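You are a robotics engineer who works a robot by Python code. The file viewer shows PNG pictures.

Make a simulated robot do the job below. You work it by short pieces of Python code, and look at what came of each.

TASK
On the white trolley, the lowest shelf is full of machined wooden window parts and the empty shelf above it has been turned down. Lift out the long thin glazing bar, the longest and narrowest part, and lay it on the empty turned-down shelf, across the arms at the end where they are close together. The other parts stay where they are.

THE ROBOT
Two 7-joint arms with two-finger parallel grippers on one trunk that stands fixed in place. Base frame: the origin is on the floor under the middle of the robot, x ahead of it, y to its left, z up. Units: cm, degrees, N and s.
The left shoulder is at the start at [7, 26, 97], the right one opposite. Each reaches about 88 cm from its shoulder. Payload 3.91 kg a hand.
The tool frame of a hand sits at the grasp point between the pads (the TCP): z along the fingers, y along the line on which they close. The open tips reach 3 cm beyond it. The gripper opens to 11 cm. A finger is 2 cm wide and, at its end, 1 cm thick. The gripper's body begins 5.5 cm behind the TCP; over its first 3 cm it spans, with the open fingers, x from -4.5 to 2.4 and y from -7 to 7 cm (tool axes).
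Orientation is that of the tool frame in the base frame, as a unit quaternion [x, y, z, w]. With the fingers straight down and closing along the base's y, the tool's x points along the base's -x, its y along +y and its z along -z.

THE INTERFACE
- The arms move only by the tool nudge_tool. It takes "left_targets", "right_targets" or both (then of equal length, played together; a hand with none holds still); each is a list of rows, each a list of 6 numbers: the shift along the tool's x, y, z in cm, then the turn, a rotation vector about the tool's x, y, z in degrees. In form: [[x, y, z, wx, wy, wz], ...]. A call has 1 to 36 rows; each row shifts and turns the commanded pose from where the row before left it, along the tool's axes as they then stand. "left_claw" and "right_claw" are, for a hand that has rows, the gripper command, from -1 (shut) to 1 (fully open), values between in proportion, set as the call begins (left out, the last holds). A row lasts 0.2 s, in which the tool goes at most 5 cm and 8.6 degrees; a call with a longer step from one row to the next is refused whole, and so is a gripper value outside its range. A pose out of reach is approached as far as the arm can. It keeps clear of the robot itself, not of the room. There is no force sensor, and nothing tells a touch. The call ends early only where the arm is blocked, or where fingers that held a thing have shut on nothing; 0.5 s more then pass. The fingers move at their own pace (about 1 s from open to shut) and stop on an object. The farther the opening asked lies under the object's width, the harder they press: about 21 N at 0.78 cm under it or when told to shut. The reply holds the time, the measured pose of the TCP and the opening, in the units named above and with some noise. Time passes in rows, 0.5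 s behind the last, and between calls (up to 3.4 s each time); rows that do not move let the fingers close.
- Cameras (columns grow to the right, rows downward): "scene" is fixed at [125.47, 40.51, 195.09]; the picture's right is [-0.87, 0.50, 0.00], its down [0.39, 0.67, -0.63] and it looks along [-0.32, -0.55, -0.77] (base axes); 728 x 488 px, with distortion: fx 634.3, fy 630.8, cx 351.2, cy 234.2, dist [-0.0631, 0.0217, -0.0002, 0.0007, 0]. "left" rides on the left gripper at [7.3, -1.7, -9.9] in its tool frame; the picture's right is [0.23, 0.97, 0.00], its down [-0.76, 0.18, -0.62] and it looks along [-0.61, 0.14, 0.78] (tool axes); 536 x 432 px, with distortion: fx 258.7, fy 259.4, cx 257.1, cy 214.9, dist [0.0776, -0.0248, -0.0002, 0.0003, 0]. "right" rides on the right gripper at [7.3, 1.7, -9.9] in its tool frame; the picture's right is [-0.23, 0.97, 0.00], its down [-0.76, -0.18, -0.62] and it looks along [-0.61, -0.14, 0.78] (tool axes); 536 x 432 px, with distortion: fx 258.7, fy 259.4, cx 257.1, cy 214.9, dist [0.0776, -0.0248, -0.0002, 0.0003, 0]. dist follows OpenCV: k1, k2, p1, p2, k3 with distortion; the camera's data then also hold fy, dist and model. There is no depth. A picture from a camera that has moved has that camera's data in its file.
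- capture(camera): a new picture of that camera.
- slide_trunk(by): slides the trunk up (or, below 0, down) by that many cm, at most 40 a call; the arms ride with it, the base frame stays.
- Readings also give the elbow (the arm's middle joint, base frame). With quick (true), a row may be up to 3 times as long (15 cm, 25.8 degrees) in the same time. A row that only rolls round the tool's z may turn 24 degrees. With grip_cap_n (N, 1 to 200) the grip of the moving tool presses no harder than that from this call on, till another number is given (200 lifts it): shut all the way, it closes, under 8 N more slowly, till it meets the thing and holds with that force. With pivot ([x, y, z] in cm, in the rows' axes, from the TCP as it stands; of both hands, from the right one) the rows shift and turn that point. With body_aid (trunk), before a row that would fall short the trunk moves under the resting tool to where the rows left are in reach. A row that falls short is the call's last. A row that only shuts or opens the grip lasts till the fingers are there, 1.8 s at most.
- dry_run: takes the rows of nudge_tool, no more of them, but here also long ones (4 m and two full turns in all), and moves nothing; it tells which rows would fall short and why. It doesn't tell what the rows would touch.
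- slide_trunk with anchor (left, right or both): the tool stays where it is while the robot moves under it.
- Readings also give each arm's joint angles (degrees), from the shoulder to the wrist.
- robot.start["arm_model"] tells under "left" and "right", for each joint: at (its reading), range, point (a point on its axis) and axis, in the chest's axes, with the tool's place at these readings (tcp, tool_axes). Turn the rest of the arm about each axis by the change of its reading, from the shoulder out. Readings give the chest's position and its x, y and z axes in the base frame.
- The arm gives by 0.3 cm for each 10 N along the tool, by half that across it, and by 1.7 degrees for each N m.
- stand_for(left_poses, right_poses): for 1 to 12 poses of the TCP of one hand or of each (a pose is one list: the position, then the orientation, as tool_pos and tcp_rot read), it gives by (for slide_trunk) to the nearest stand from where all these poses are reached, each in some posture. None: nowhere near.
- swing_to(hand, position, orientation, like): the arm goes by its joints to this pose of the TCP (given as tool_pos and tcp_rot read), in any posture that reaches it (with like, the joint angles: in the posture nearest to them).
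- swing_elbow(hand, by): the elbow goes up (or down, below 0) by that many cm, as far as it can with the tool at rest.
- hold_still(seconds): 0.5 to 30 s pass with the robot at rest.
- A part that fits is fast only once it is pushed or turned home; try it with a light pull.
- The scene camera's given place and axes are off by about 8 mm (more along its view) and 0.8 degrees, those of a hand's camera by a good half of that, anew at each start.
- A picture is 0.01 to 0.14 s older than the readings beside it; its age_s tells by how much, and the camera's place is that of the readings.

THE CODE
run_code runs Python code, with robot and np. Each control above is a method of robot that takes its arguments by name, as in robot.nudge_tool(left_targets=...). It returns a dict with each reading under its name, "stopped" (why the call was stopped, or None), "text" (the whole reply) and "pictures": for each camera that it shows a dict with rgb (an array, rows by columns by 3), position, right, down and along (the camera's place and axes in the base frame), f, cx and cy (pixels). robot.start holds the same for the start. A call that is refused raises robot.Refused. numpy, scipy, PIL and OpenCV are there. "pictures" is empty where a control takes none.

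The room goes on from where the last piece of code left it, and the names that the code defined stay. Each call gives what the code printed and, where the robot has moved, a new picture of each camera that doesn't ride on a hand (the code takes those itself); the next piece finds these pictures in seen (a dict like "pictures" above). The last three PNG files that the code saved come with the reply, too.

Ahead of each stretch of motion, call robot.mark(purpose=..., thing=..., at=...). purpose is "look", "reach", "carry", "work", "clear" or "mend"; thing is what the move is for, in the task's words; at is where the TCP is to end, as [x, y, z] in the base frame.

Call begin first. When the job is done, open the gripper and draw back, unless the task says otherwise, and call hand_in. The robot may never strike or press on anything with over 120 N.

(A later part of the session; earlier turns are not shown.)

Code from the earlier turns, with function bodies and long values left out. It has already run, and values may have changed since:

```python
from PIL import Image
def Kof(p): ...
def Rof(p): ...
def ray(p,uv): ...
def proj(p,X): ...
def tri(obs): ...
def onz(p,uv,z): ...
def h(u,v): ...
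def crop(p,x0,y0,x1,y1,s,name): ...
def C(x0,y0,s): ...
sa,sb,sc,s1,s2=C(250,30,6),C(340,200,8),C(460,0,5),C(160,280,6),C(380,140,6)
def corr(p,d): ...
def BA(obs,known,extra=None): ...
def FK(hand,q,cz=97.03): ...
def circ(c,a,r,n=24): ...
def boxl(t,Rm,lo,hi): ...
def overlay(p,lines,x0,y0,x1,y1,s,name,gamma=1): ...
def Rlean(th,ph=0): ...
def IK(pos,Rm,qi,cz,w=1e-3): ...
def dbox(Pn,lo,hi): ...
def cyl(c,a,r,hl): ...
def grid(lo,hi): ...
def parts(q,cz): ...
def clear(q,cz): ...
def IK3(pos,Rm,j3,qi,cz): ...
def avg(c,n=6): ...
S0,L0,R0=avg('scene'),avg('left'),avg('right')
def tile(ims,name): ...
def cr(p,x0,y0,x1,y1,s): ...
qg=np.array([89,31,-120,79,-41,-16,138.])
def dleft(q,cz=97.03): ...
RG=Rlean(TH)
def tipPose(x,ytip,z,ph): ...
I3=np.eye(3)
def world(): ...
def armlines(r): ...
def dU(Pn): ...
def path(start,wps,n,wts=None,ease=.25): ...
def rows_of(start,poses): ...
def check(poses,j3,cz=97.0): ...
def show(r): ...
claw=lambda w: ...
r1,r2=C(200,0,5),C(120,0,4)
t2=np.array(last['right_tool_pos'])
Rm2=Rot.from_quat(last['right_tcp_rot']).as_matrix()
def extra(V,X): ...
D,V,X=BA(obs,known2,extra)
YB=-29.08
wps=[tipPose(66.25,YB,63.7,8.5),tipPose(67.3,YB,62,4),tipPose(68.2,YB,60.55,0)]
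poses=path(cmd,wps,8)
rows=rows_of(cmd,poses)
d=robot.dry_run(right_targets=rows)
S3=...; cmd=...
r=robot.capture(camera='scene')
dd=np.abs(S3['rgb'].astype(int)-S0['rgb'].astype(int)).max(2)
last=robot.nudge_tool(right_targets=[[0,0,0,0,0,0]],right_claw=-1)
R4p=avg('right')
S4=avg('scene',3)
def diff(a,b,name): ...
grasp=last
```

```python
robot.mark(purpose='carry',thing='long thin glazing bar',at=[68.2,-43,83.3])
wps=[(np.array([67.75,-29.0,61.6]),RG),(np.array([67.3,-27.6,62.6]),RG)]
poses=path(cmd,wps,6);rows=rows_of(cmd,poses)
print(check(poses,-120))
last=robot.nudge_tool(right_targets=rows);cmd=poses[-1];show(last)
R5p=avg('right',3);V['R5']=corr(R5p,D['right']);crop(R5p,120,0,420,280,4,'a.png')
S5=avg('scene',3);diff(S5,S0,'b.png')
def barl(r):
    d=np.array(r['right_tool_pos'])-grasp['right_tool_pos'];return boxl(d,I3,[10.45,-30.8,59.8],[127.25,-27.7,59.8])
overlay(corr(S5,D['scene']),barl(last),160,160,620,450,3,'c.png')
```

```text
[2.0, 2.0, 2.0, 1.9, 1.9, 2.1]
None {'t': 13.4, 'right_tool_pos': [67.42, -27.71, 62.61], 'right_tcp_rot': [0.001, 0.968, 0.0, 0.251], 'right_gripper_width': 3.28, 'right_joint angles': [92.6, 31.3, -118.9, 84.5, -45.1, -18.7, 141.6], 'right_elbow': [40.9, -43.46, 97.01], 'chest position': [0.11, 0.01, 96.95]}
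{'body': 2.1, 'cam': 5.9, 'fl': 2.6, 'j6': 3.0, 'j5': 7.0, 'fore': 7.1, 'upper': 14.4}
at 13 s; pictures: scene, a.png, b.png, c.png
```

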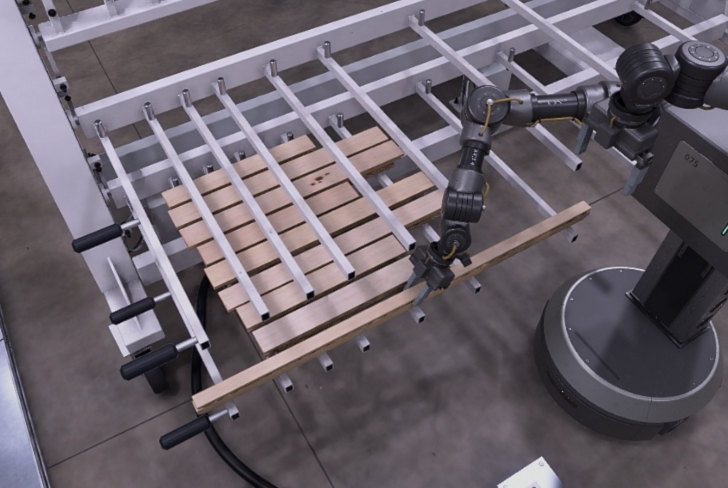

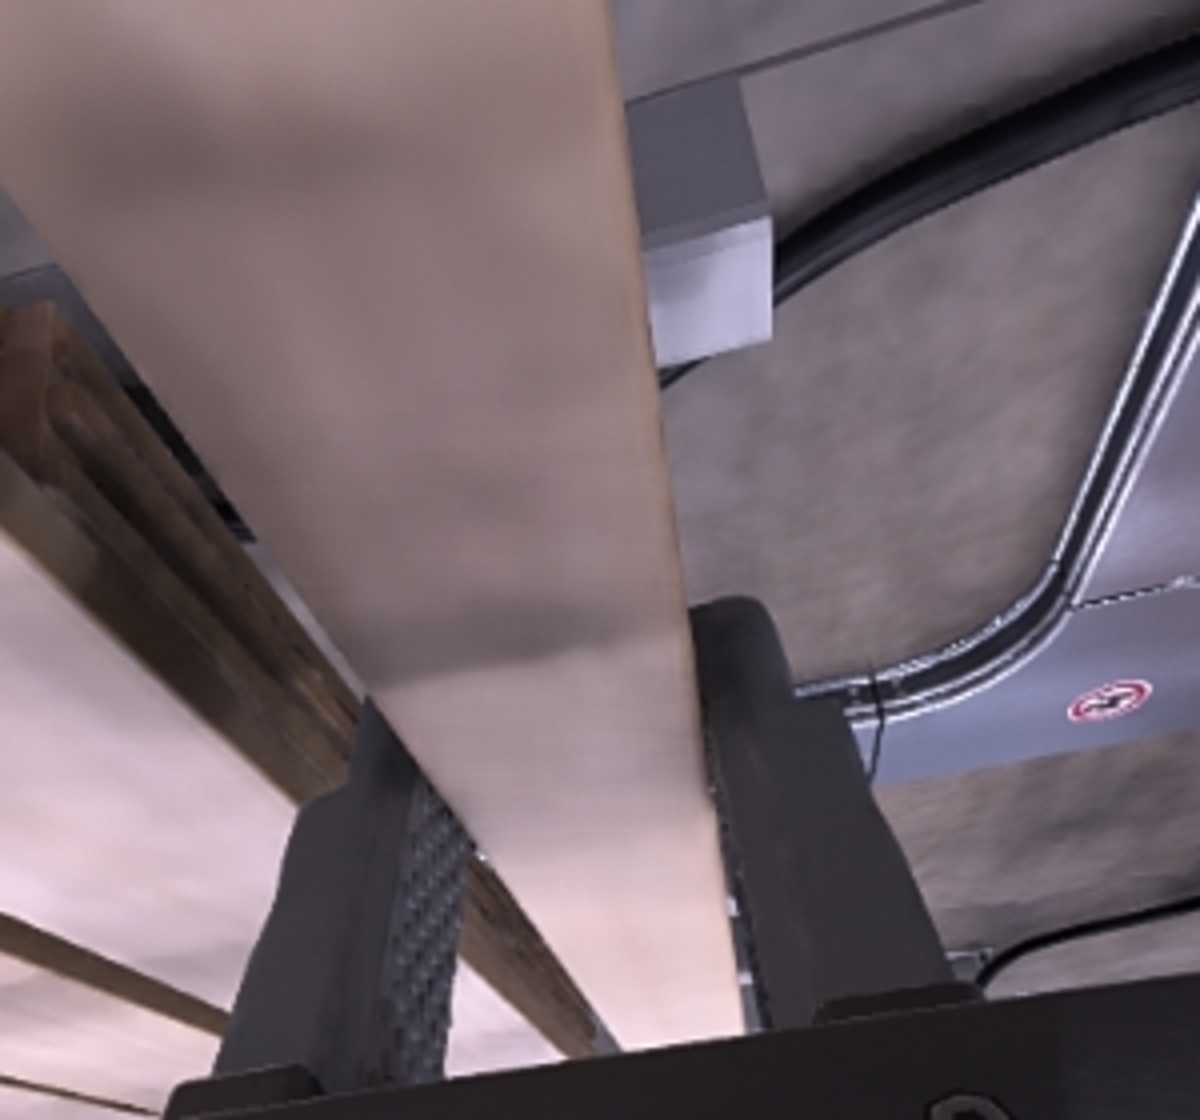

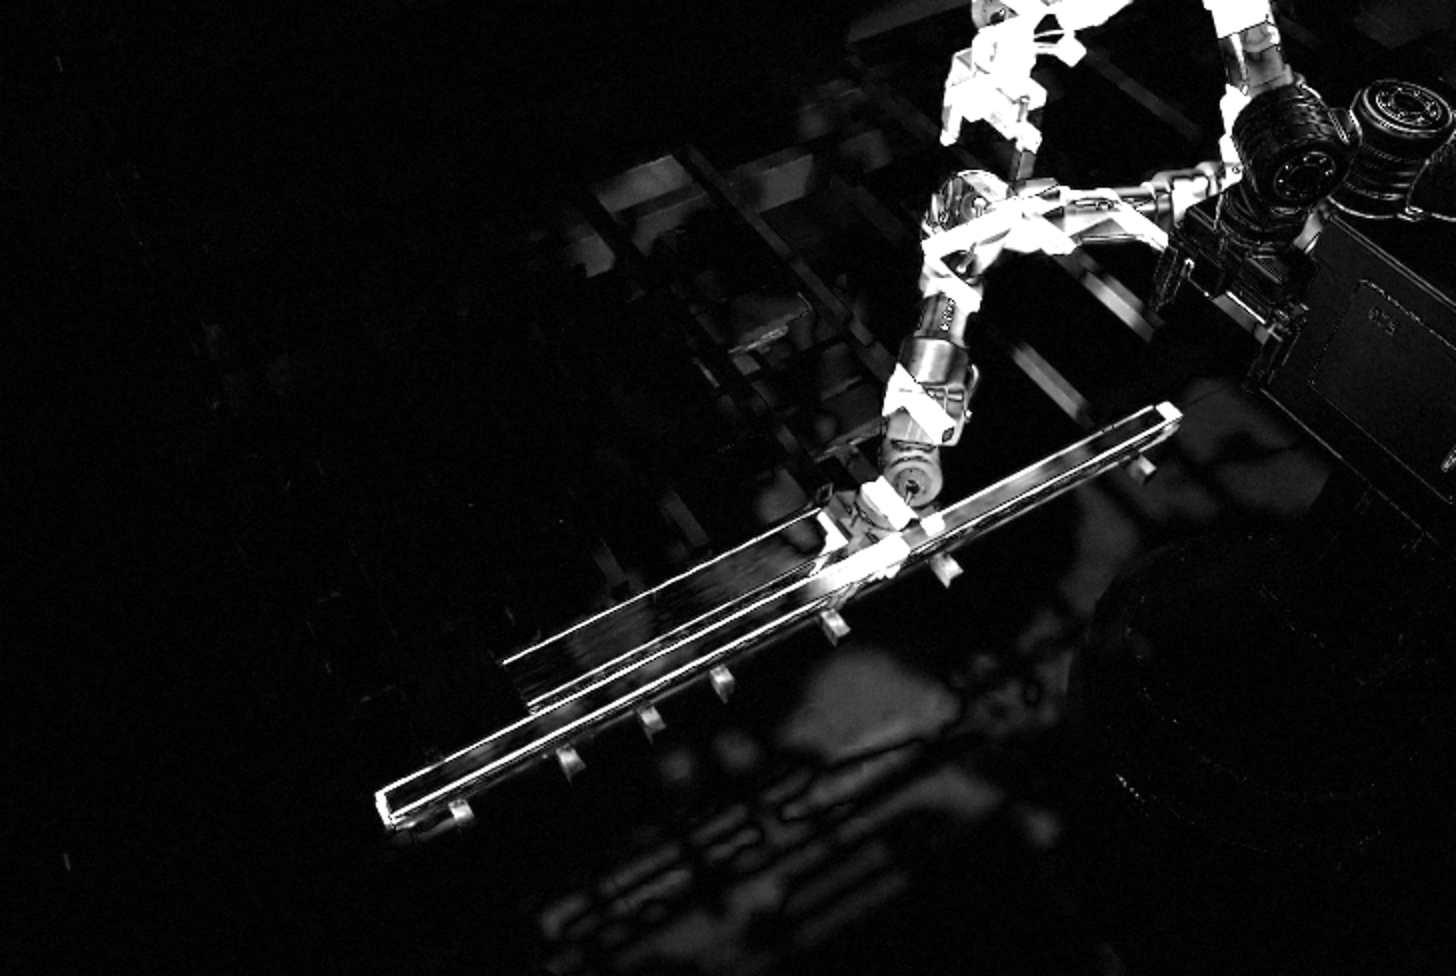

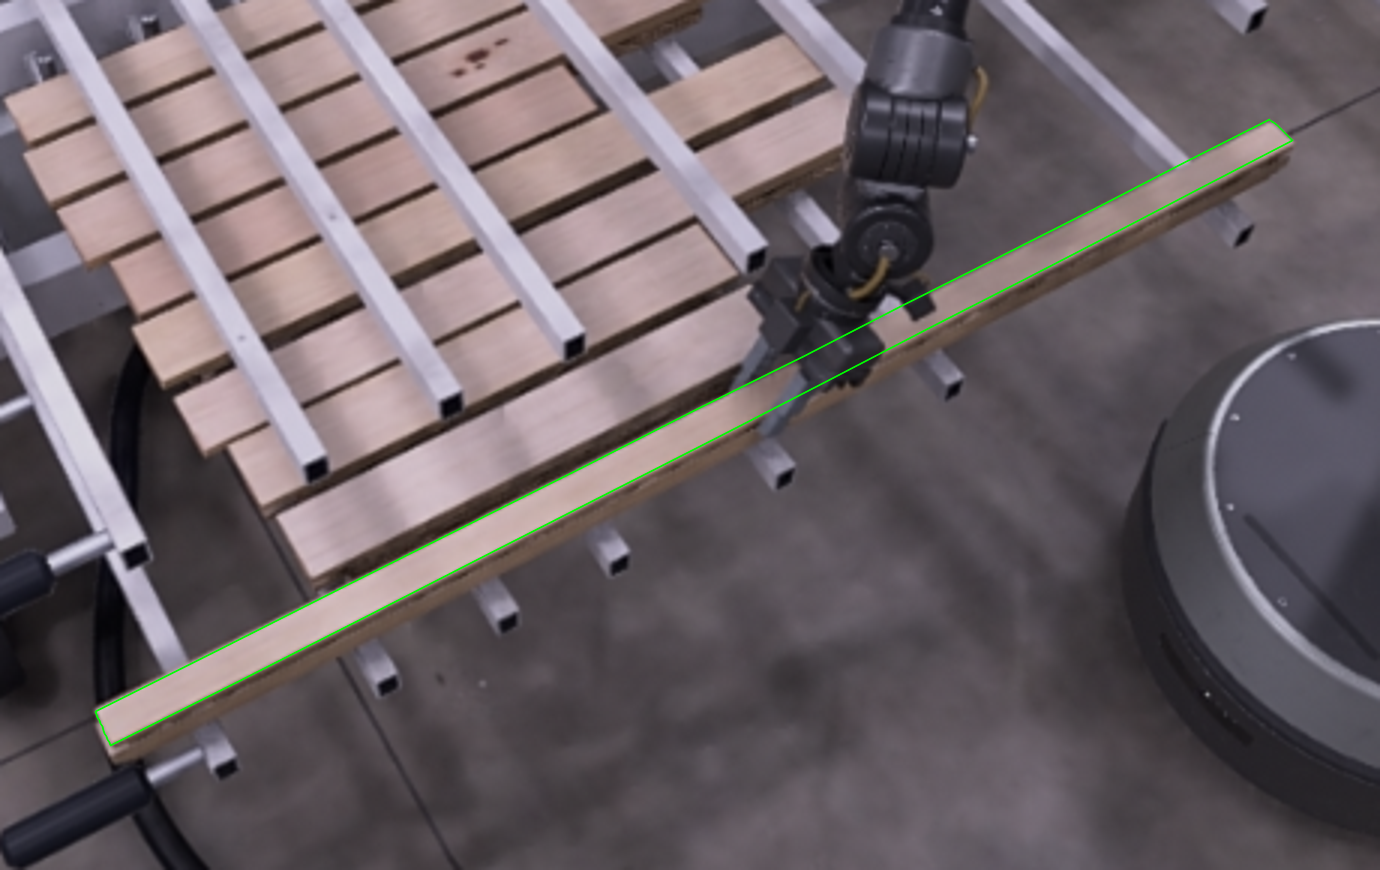

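```python
print('handles',[onz(V['S'],h(*a),76.1) for a in [(388,683),(350,700),(275,445),(240,458)]])
W=[(67.3,-24.8,63.5),(67.3,-23.5,66.5),(67.5,-23.5,72),(67.8,-24.9,79),(67.8,-26.2,83.8),(67.8,-29,86.4),(67.8,-36,86.7),(67.8,-42,86.0),(67.8,-43.5,84.7)]
poses=path(cmd,[(np.array(w),RG) for w in W],28,wts=[1.3,1.3,1,1,1,1.2,1,1,1.2],ease=.18);rows=rows_of(cmd,poses)
print(check(poses,-119));print(np.round([np.linalg.norm(r[:3]) for r in rows],1))
q=qg;o=[]
for p,Rm in poses[10:20]:
    q,e=IK3(p,Rm,-119,q,97);o.append(dleft(q))
print(o)
d=robot.dry_run(right_targets=rows);print(d['text'])
if 'every row' in d['text'] and min(check(poses,-119))>1.5:
    robot.mark(purpose='carry',thing='long thin glazing bar',at=[67.8,-43.5,83.5])
    last=robot.nudge_tool(right_targets=rows);cmd=poses[-1];show(last)
    R6p=avg('right',3);V['R6']=corr(R6p,D['right']);crop(R6p,0,0,536,300,3,'a.png')
    S6=avg('scene',3);overlay(corr(S6,D['scene']),barl(last),100,90,620,400,3,'c.png')
```

```text
handles [array([121.13, -33.45,  76.1 ]), array([125.36, -33.56,  76.1 ]), array([120.93, -71.39,  76.1 ]), array([125.3 , -71.59,  76.1 ])]
[2.4, 2.5, 2.4, 2.3, 2.2, 2.2, 2.1, 2.0, 2.1, 2.8, 3.8, 5.2, 6.7, 8.4, 10.2, 11.6, 12.8, 13.1, 13.1, 13.2, 13.2, 13.2, 13.1, 12.8, 12.6, 12.1, 11.6, 11.4]
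[0.4 0.7 0.9 1.  1.3 1.6 1.7 2.  2.  1.9 1.9 1.9 1.9 2.  1.9 1.6 1.7 1.5
 1.7 2.  2.1 2.  2.  1.9 1.3 0.9 0.7 0.3]
[np.float64(13.1), np.float64(11.9), np.float64(10.9), np.float64(9.9), np.float64(9.3), np.float64(9.2), np.float64(9.8), np.float64(10.9), np.float64(12.4), np.float64(14.2)]
every row is in reach
None {'t': 19.7, 'right_tool_pos': [67.99, -43.53, 84.7], 'right_tcp_rot': [-0.003, 0.969, 0.001, 0.248], 'right_gripper_width': 3.28, 'right_joint angles': [116.1, 46.3, -115.8, 78.9, -62.4, 3.4, 123.6], 'right_elbow': [32.72, -51.51, 108.09], 'chest position': [0.1, -0.03, 96.98]}
{'body': 11.9, 'cam': 11.6, 'fl': 16.6, 'j6': 20.0, 'j5': 26.2, 'fore': 26.9, 'upper': 16.0}
at 20 s; pictures: scene, a.png, c.png
```

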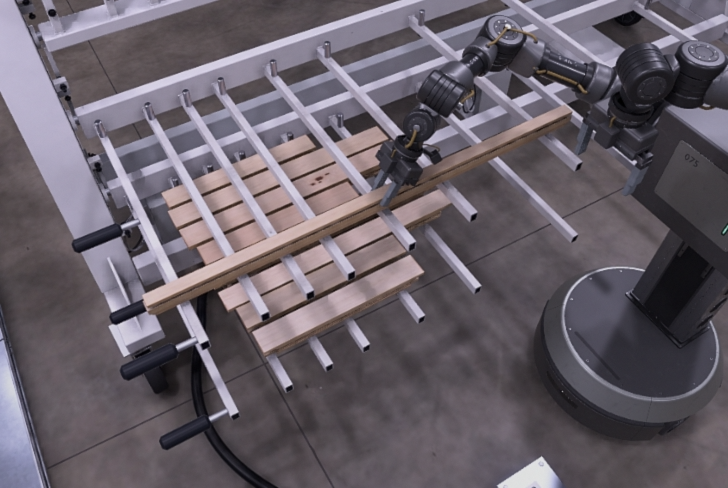

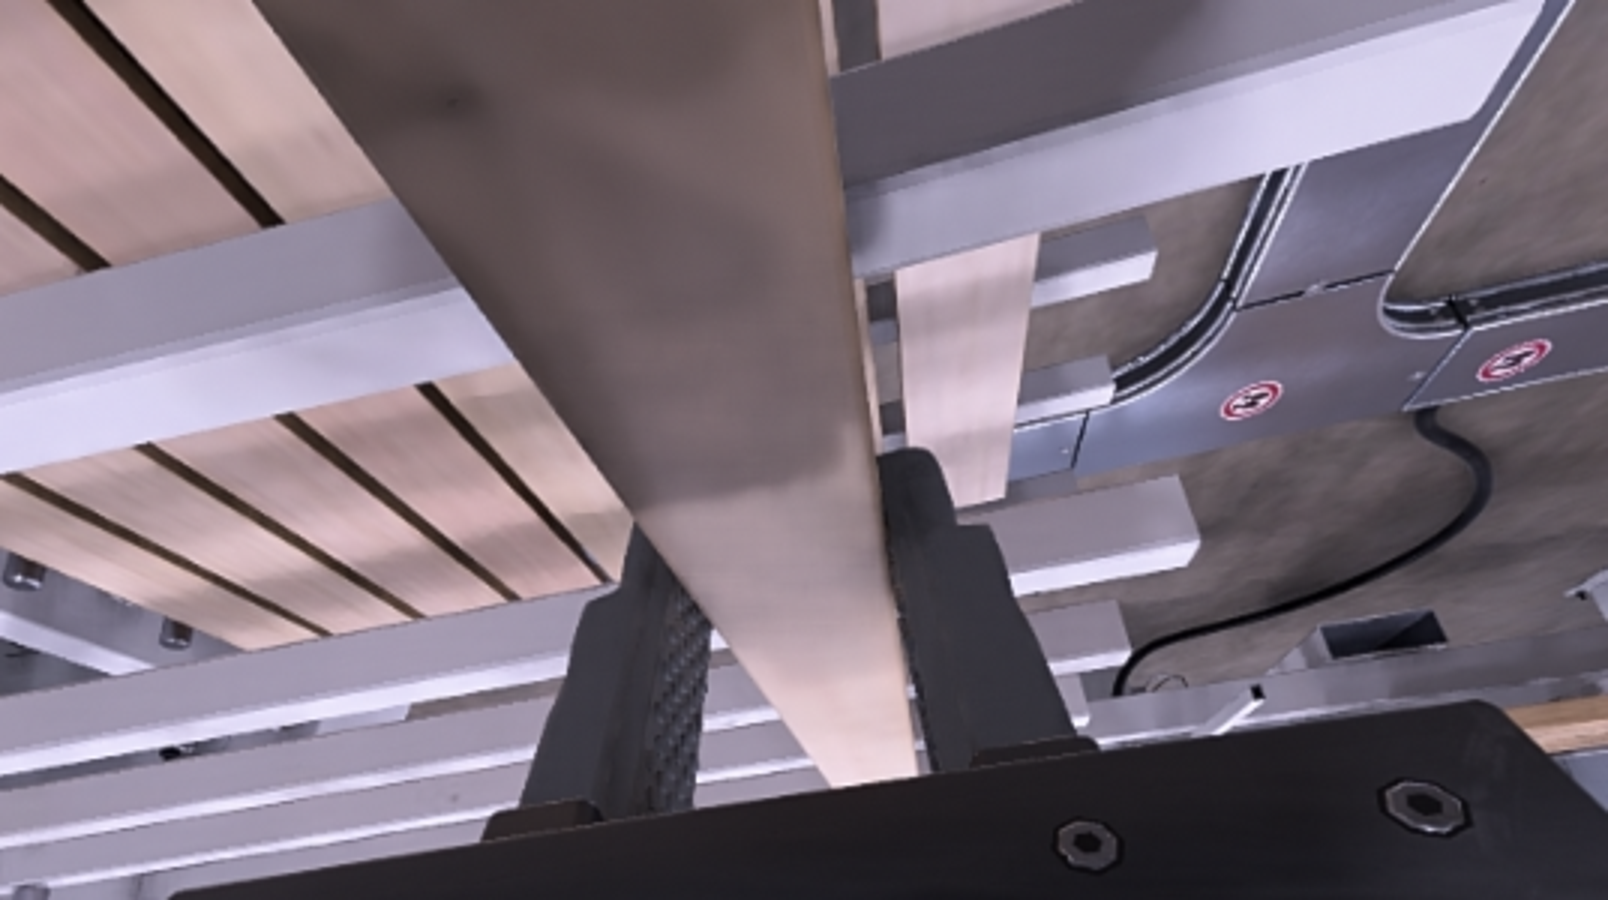

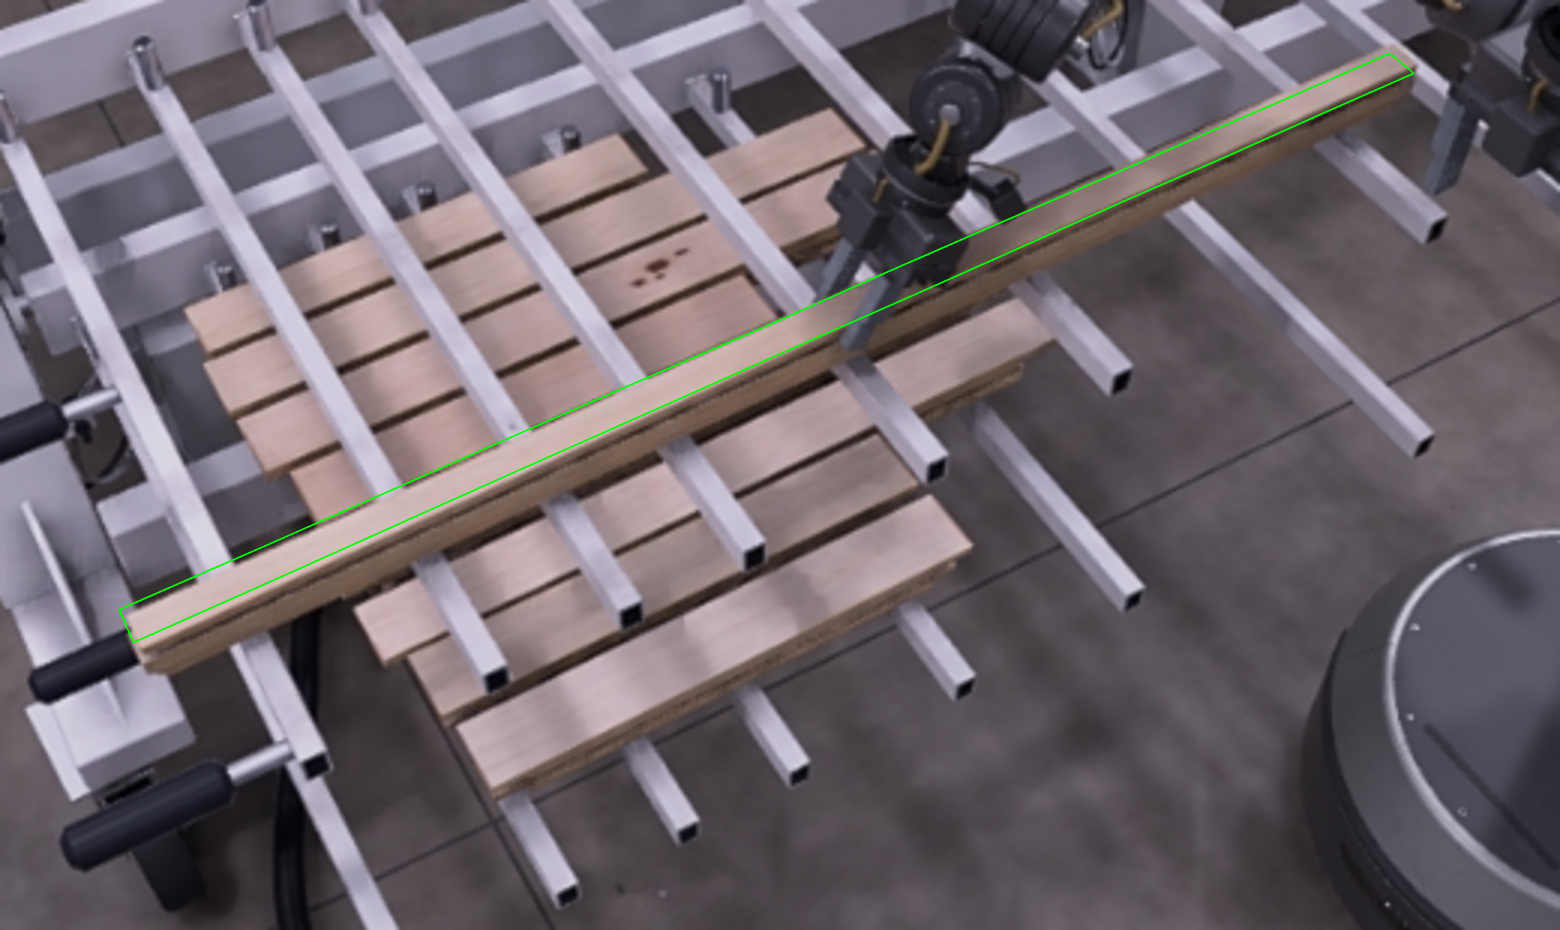

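```python
def onx(p,uv,x):
    o,d=ray(p,uv);return o+d*(x-o[0])/d[0]
r6=C(0,0,3)
a=[onx(V['R4'],r2(906,363),68.45),onx(V['R4'],r2(670,418),68.45),onx(V['R4'],r2(874,67),66.45)]
b=[onx(V['R6'],r6(1473,118),68.45),onx(V['R6'],r6(900,268),68.45),onx(V['R6'],r6(885,58),66.45)]
print(a,b);dz=np.mean([q[2]-p[2] for p,q in zip(a,b)]);print(dz)
if 22.4<dz<23.4:
    zt=60.74+(dz+22.85)/2-0.15
    poses=path(cmd,[(np.array([67.8,-43.5,zt]),RG)],4,ease=.4)
    last=robot.nudge_tool(right_targets=rows_of(cmd,poses));cmd=poses[-1];print(zt);show(last)
    R7p=avg('right',3);crop(R7p,0,0,536,300,3,'a.png')
    S7=avg('scene',3);overlay(corr(S7,D['scene']),barl(last),100,90,620,400,3,'c.png')
```

```text
[array([ 68.45, -24.14,  54.75]), array([ 68.45, -27.21,  54.66]), array([ 66.45, -24.19,  52.18])] [array([ 68.45, -31.3 ,  77.55]), array([ 68.45, -40.79,  77.52]), array([ 66.45, -40.54,  74.86])]
22.783667776866906
83.40683388843345
None {'t': 20.9, 'right_tool_pos': [67.77, -43.49, 83.55], 'right_tcp_rot': [-0.001, 0.968, 0.0, 0.25], 'right_gripper_width': 3.28, 'right_joint angles': [114.7, 46.9, -115.6, 79.9, -61.2, 1.9, 124.1], 'right_elbow': [33.02, -51.54, 107.51], 'chest position': [0.06, 0.0, 96.99]}
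{'body': 10.6, 'cam': 10.3, 'fl': 15.5, 'j6': 18.7, 'j5': 24.9, 'fore': 25.7, 'upper': 16.0}
at 21 s; pictures: scene, a.png, c.png
```

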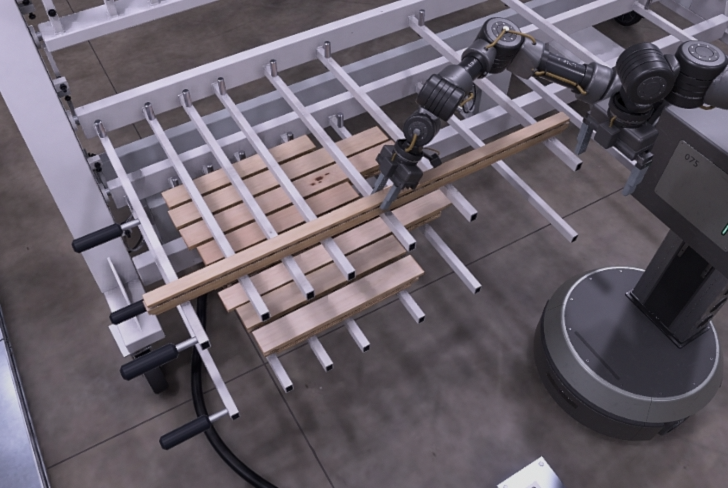

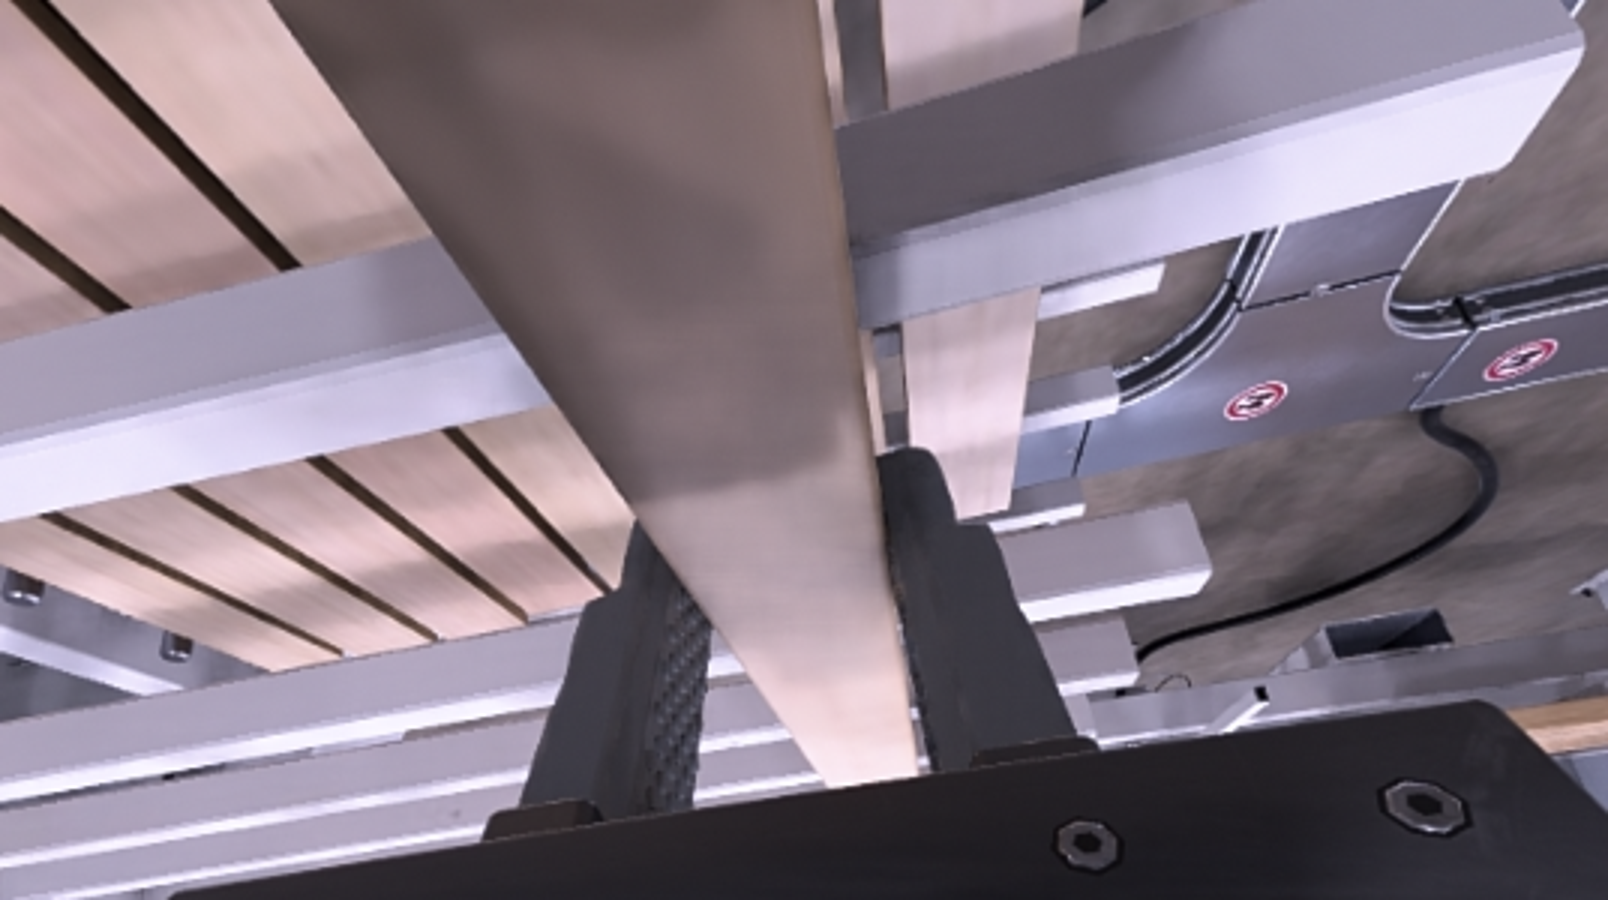

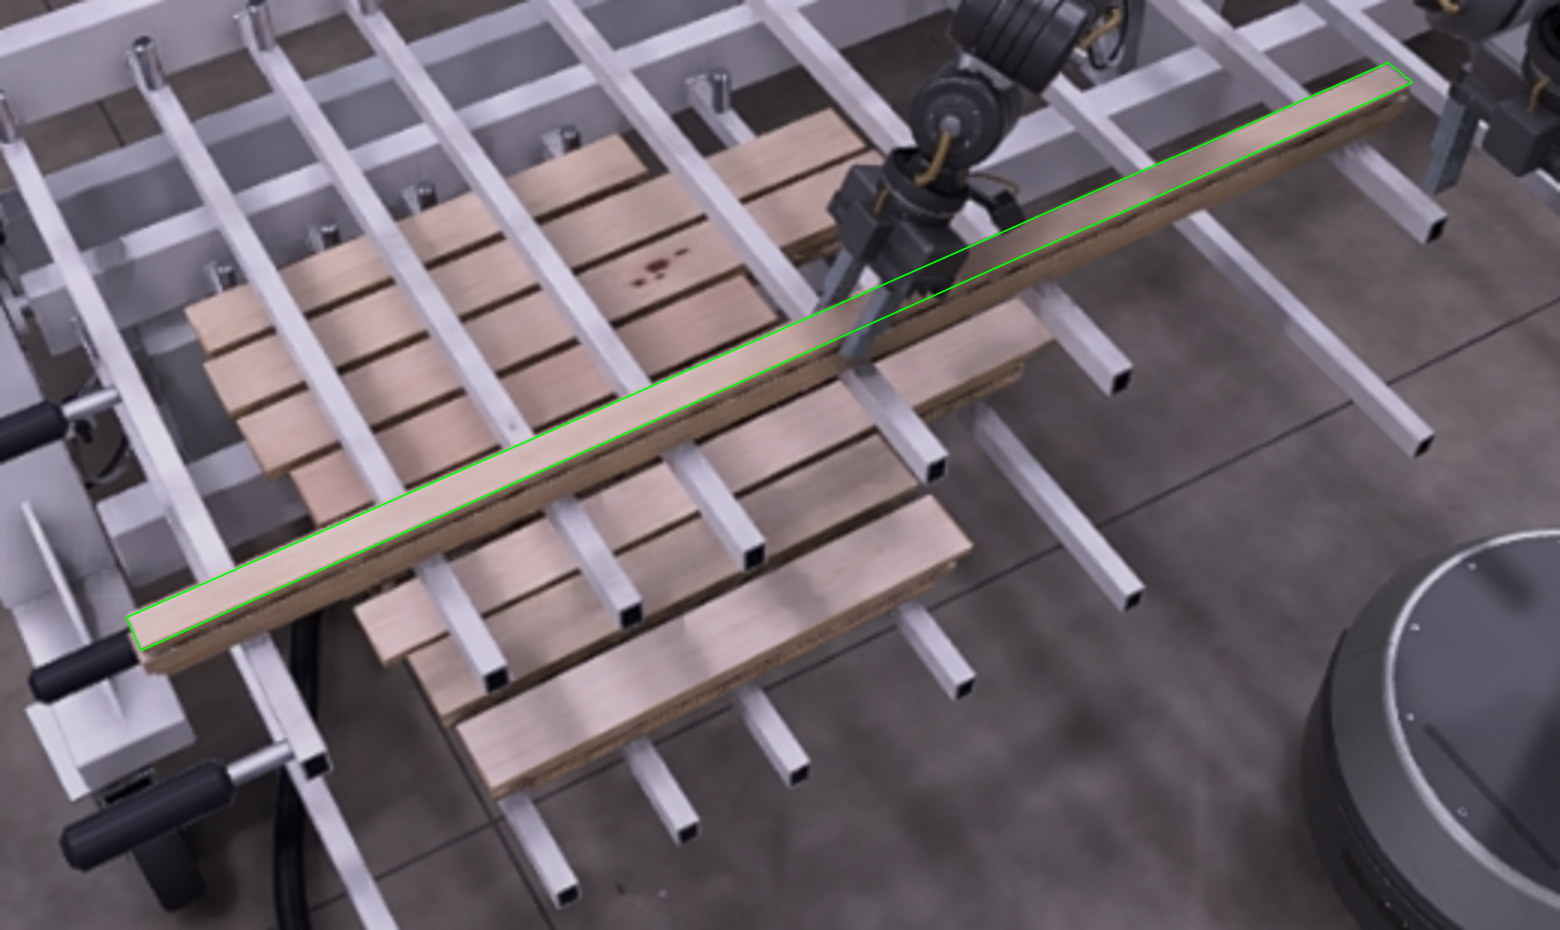

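```python
end=np.array([63.5,-43.5,97.])
poses=path(cmd,[(end,RG)],8,ease=.3);rows=[[0,0,0,0,0,0]]+rows_of(cmd,poses)
d=robot.dry_run(right_targets=rows);print(d['text'])
if 'every row' in d['text']:
    robot.mark(purpose='clear',thing='long thin glazing bar',at=end.tolist())
    last=robot.nudge_tool(right_targets=rows,right_claw=1);cmd=poses[-1];show(last)
    R8p=avg('right',3);crop(R8p,0,0,536,300,3,'a.png')
    S8=avg('scene',3);diff(S8,S0,'b.png');crop(S8,100,90,620,400,3,'c.png')
```

```text
every row is in reach
None {'t': 24.2, 'right_tool_pos': [63.5, -43.5, 97.15], 'right_tcp_rot': [0.0, 0.968, 0.001, 0.252], 'right_gripper_width': 10.99, 'right_joint angles': [133.3, 45.8, -119.6, 82.1, -72.1, 12.4, 125.7], 'right_elbow': [28.2, -51.43, 115.66], 'chest position': [0.05, -0.09, 96.76]}
{'body': 24.6, 'cam': 22.6, 'fl': 27.6, 'j6': 31.1, 'j5': 37.1, 'fore': 35.9, 'upper': 15.9}
at 24 s; pictures: scene, a.png, b.png, c.png
```

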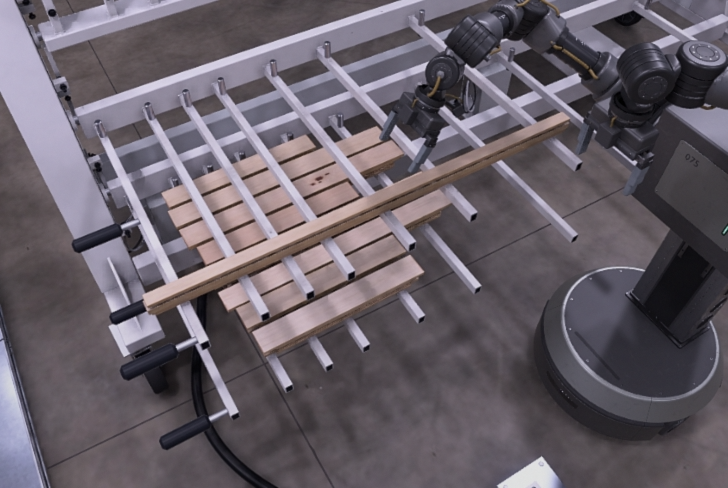

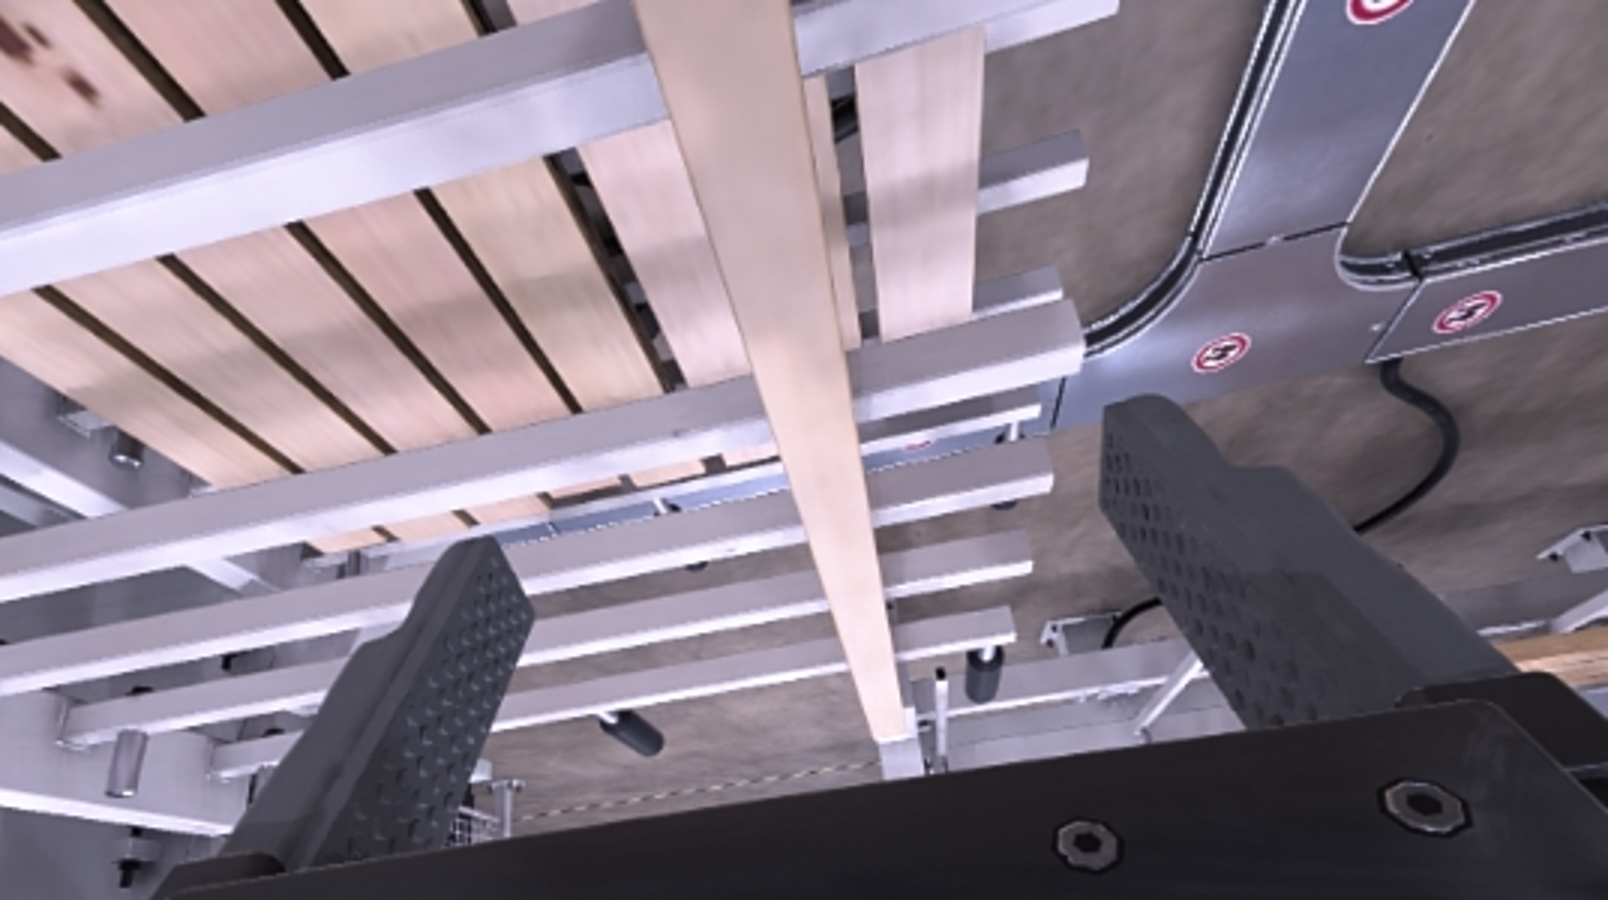

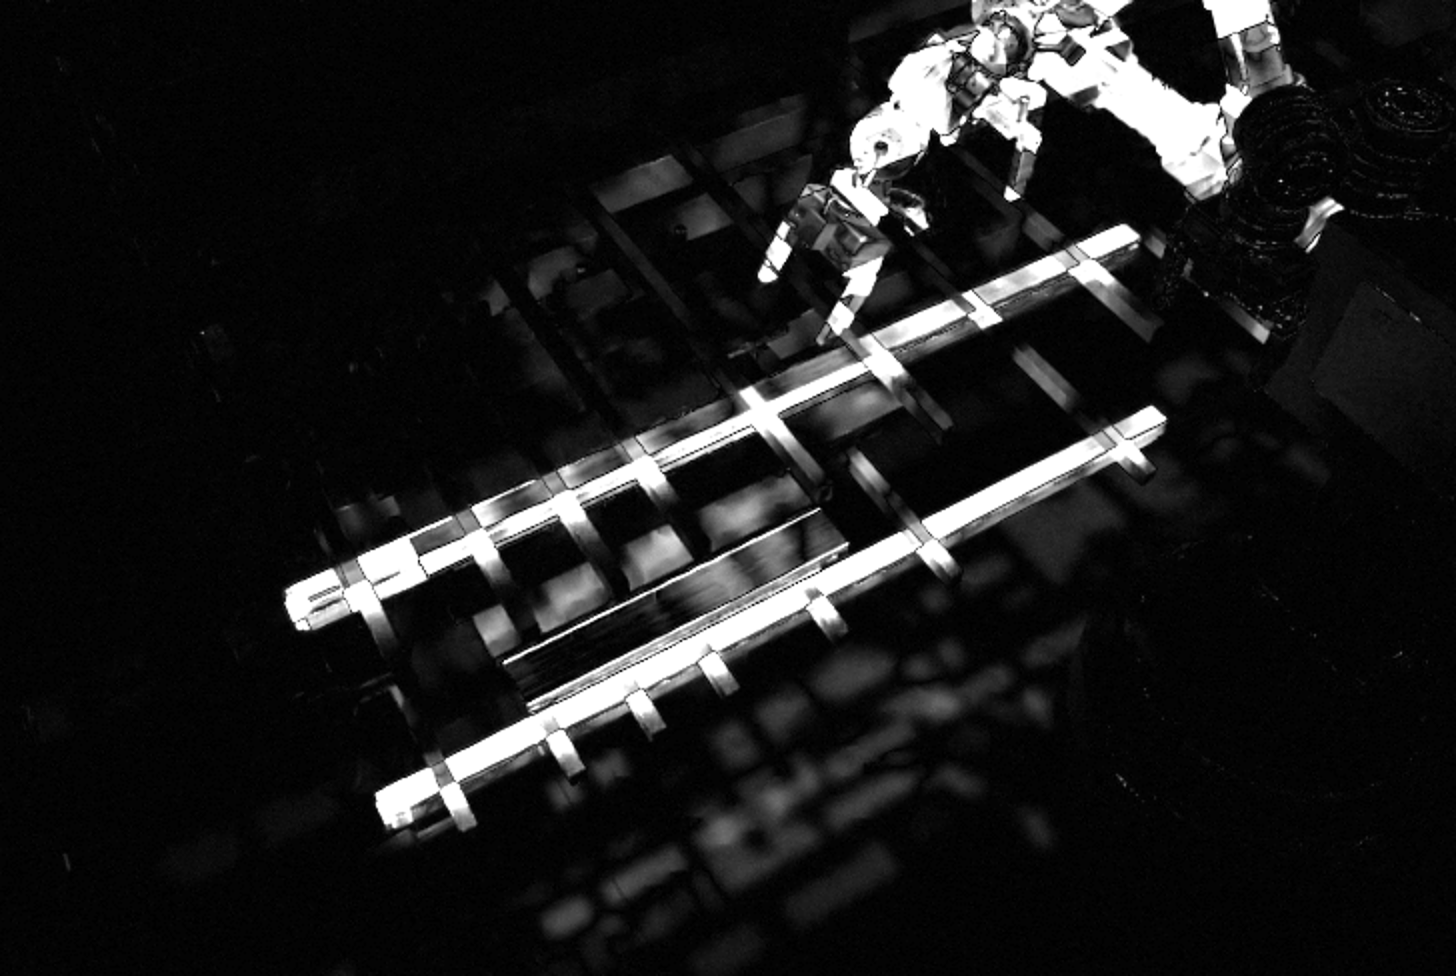

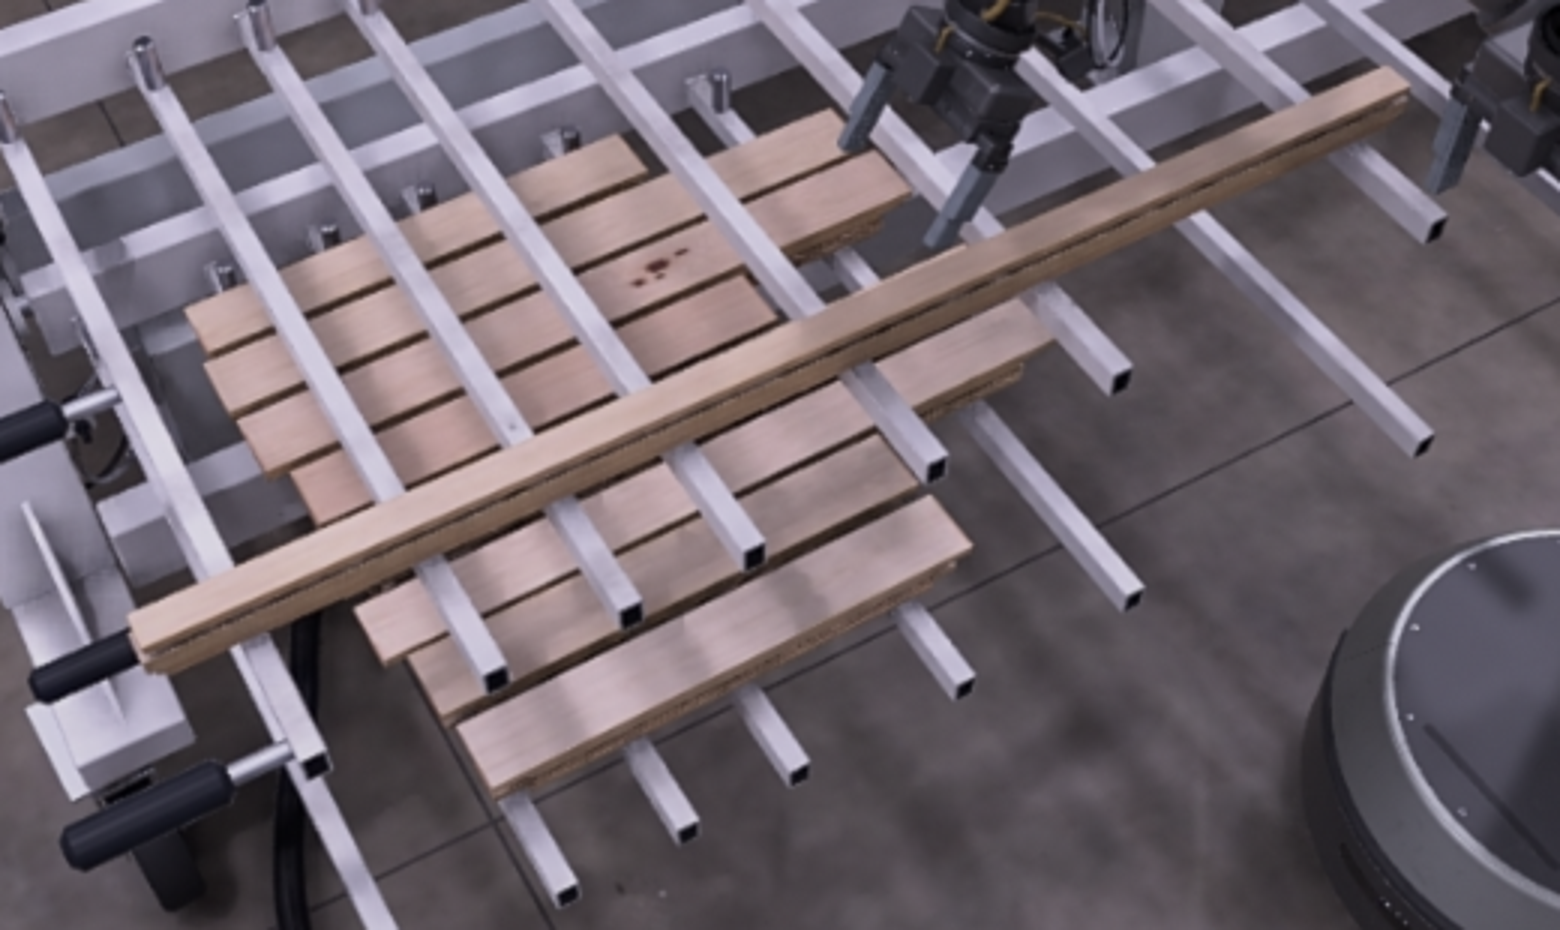

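Request:
hand_in()

```text
Handed in.
```

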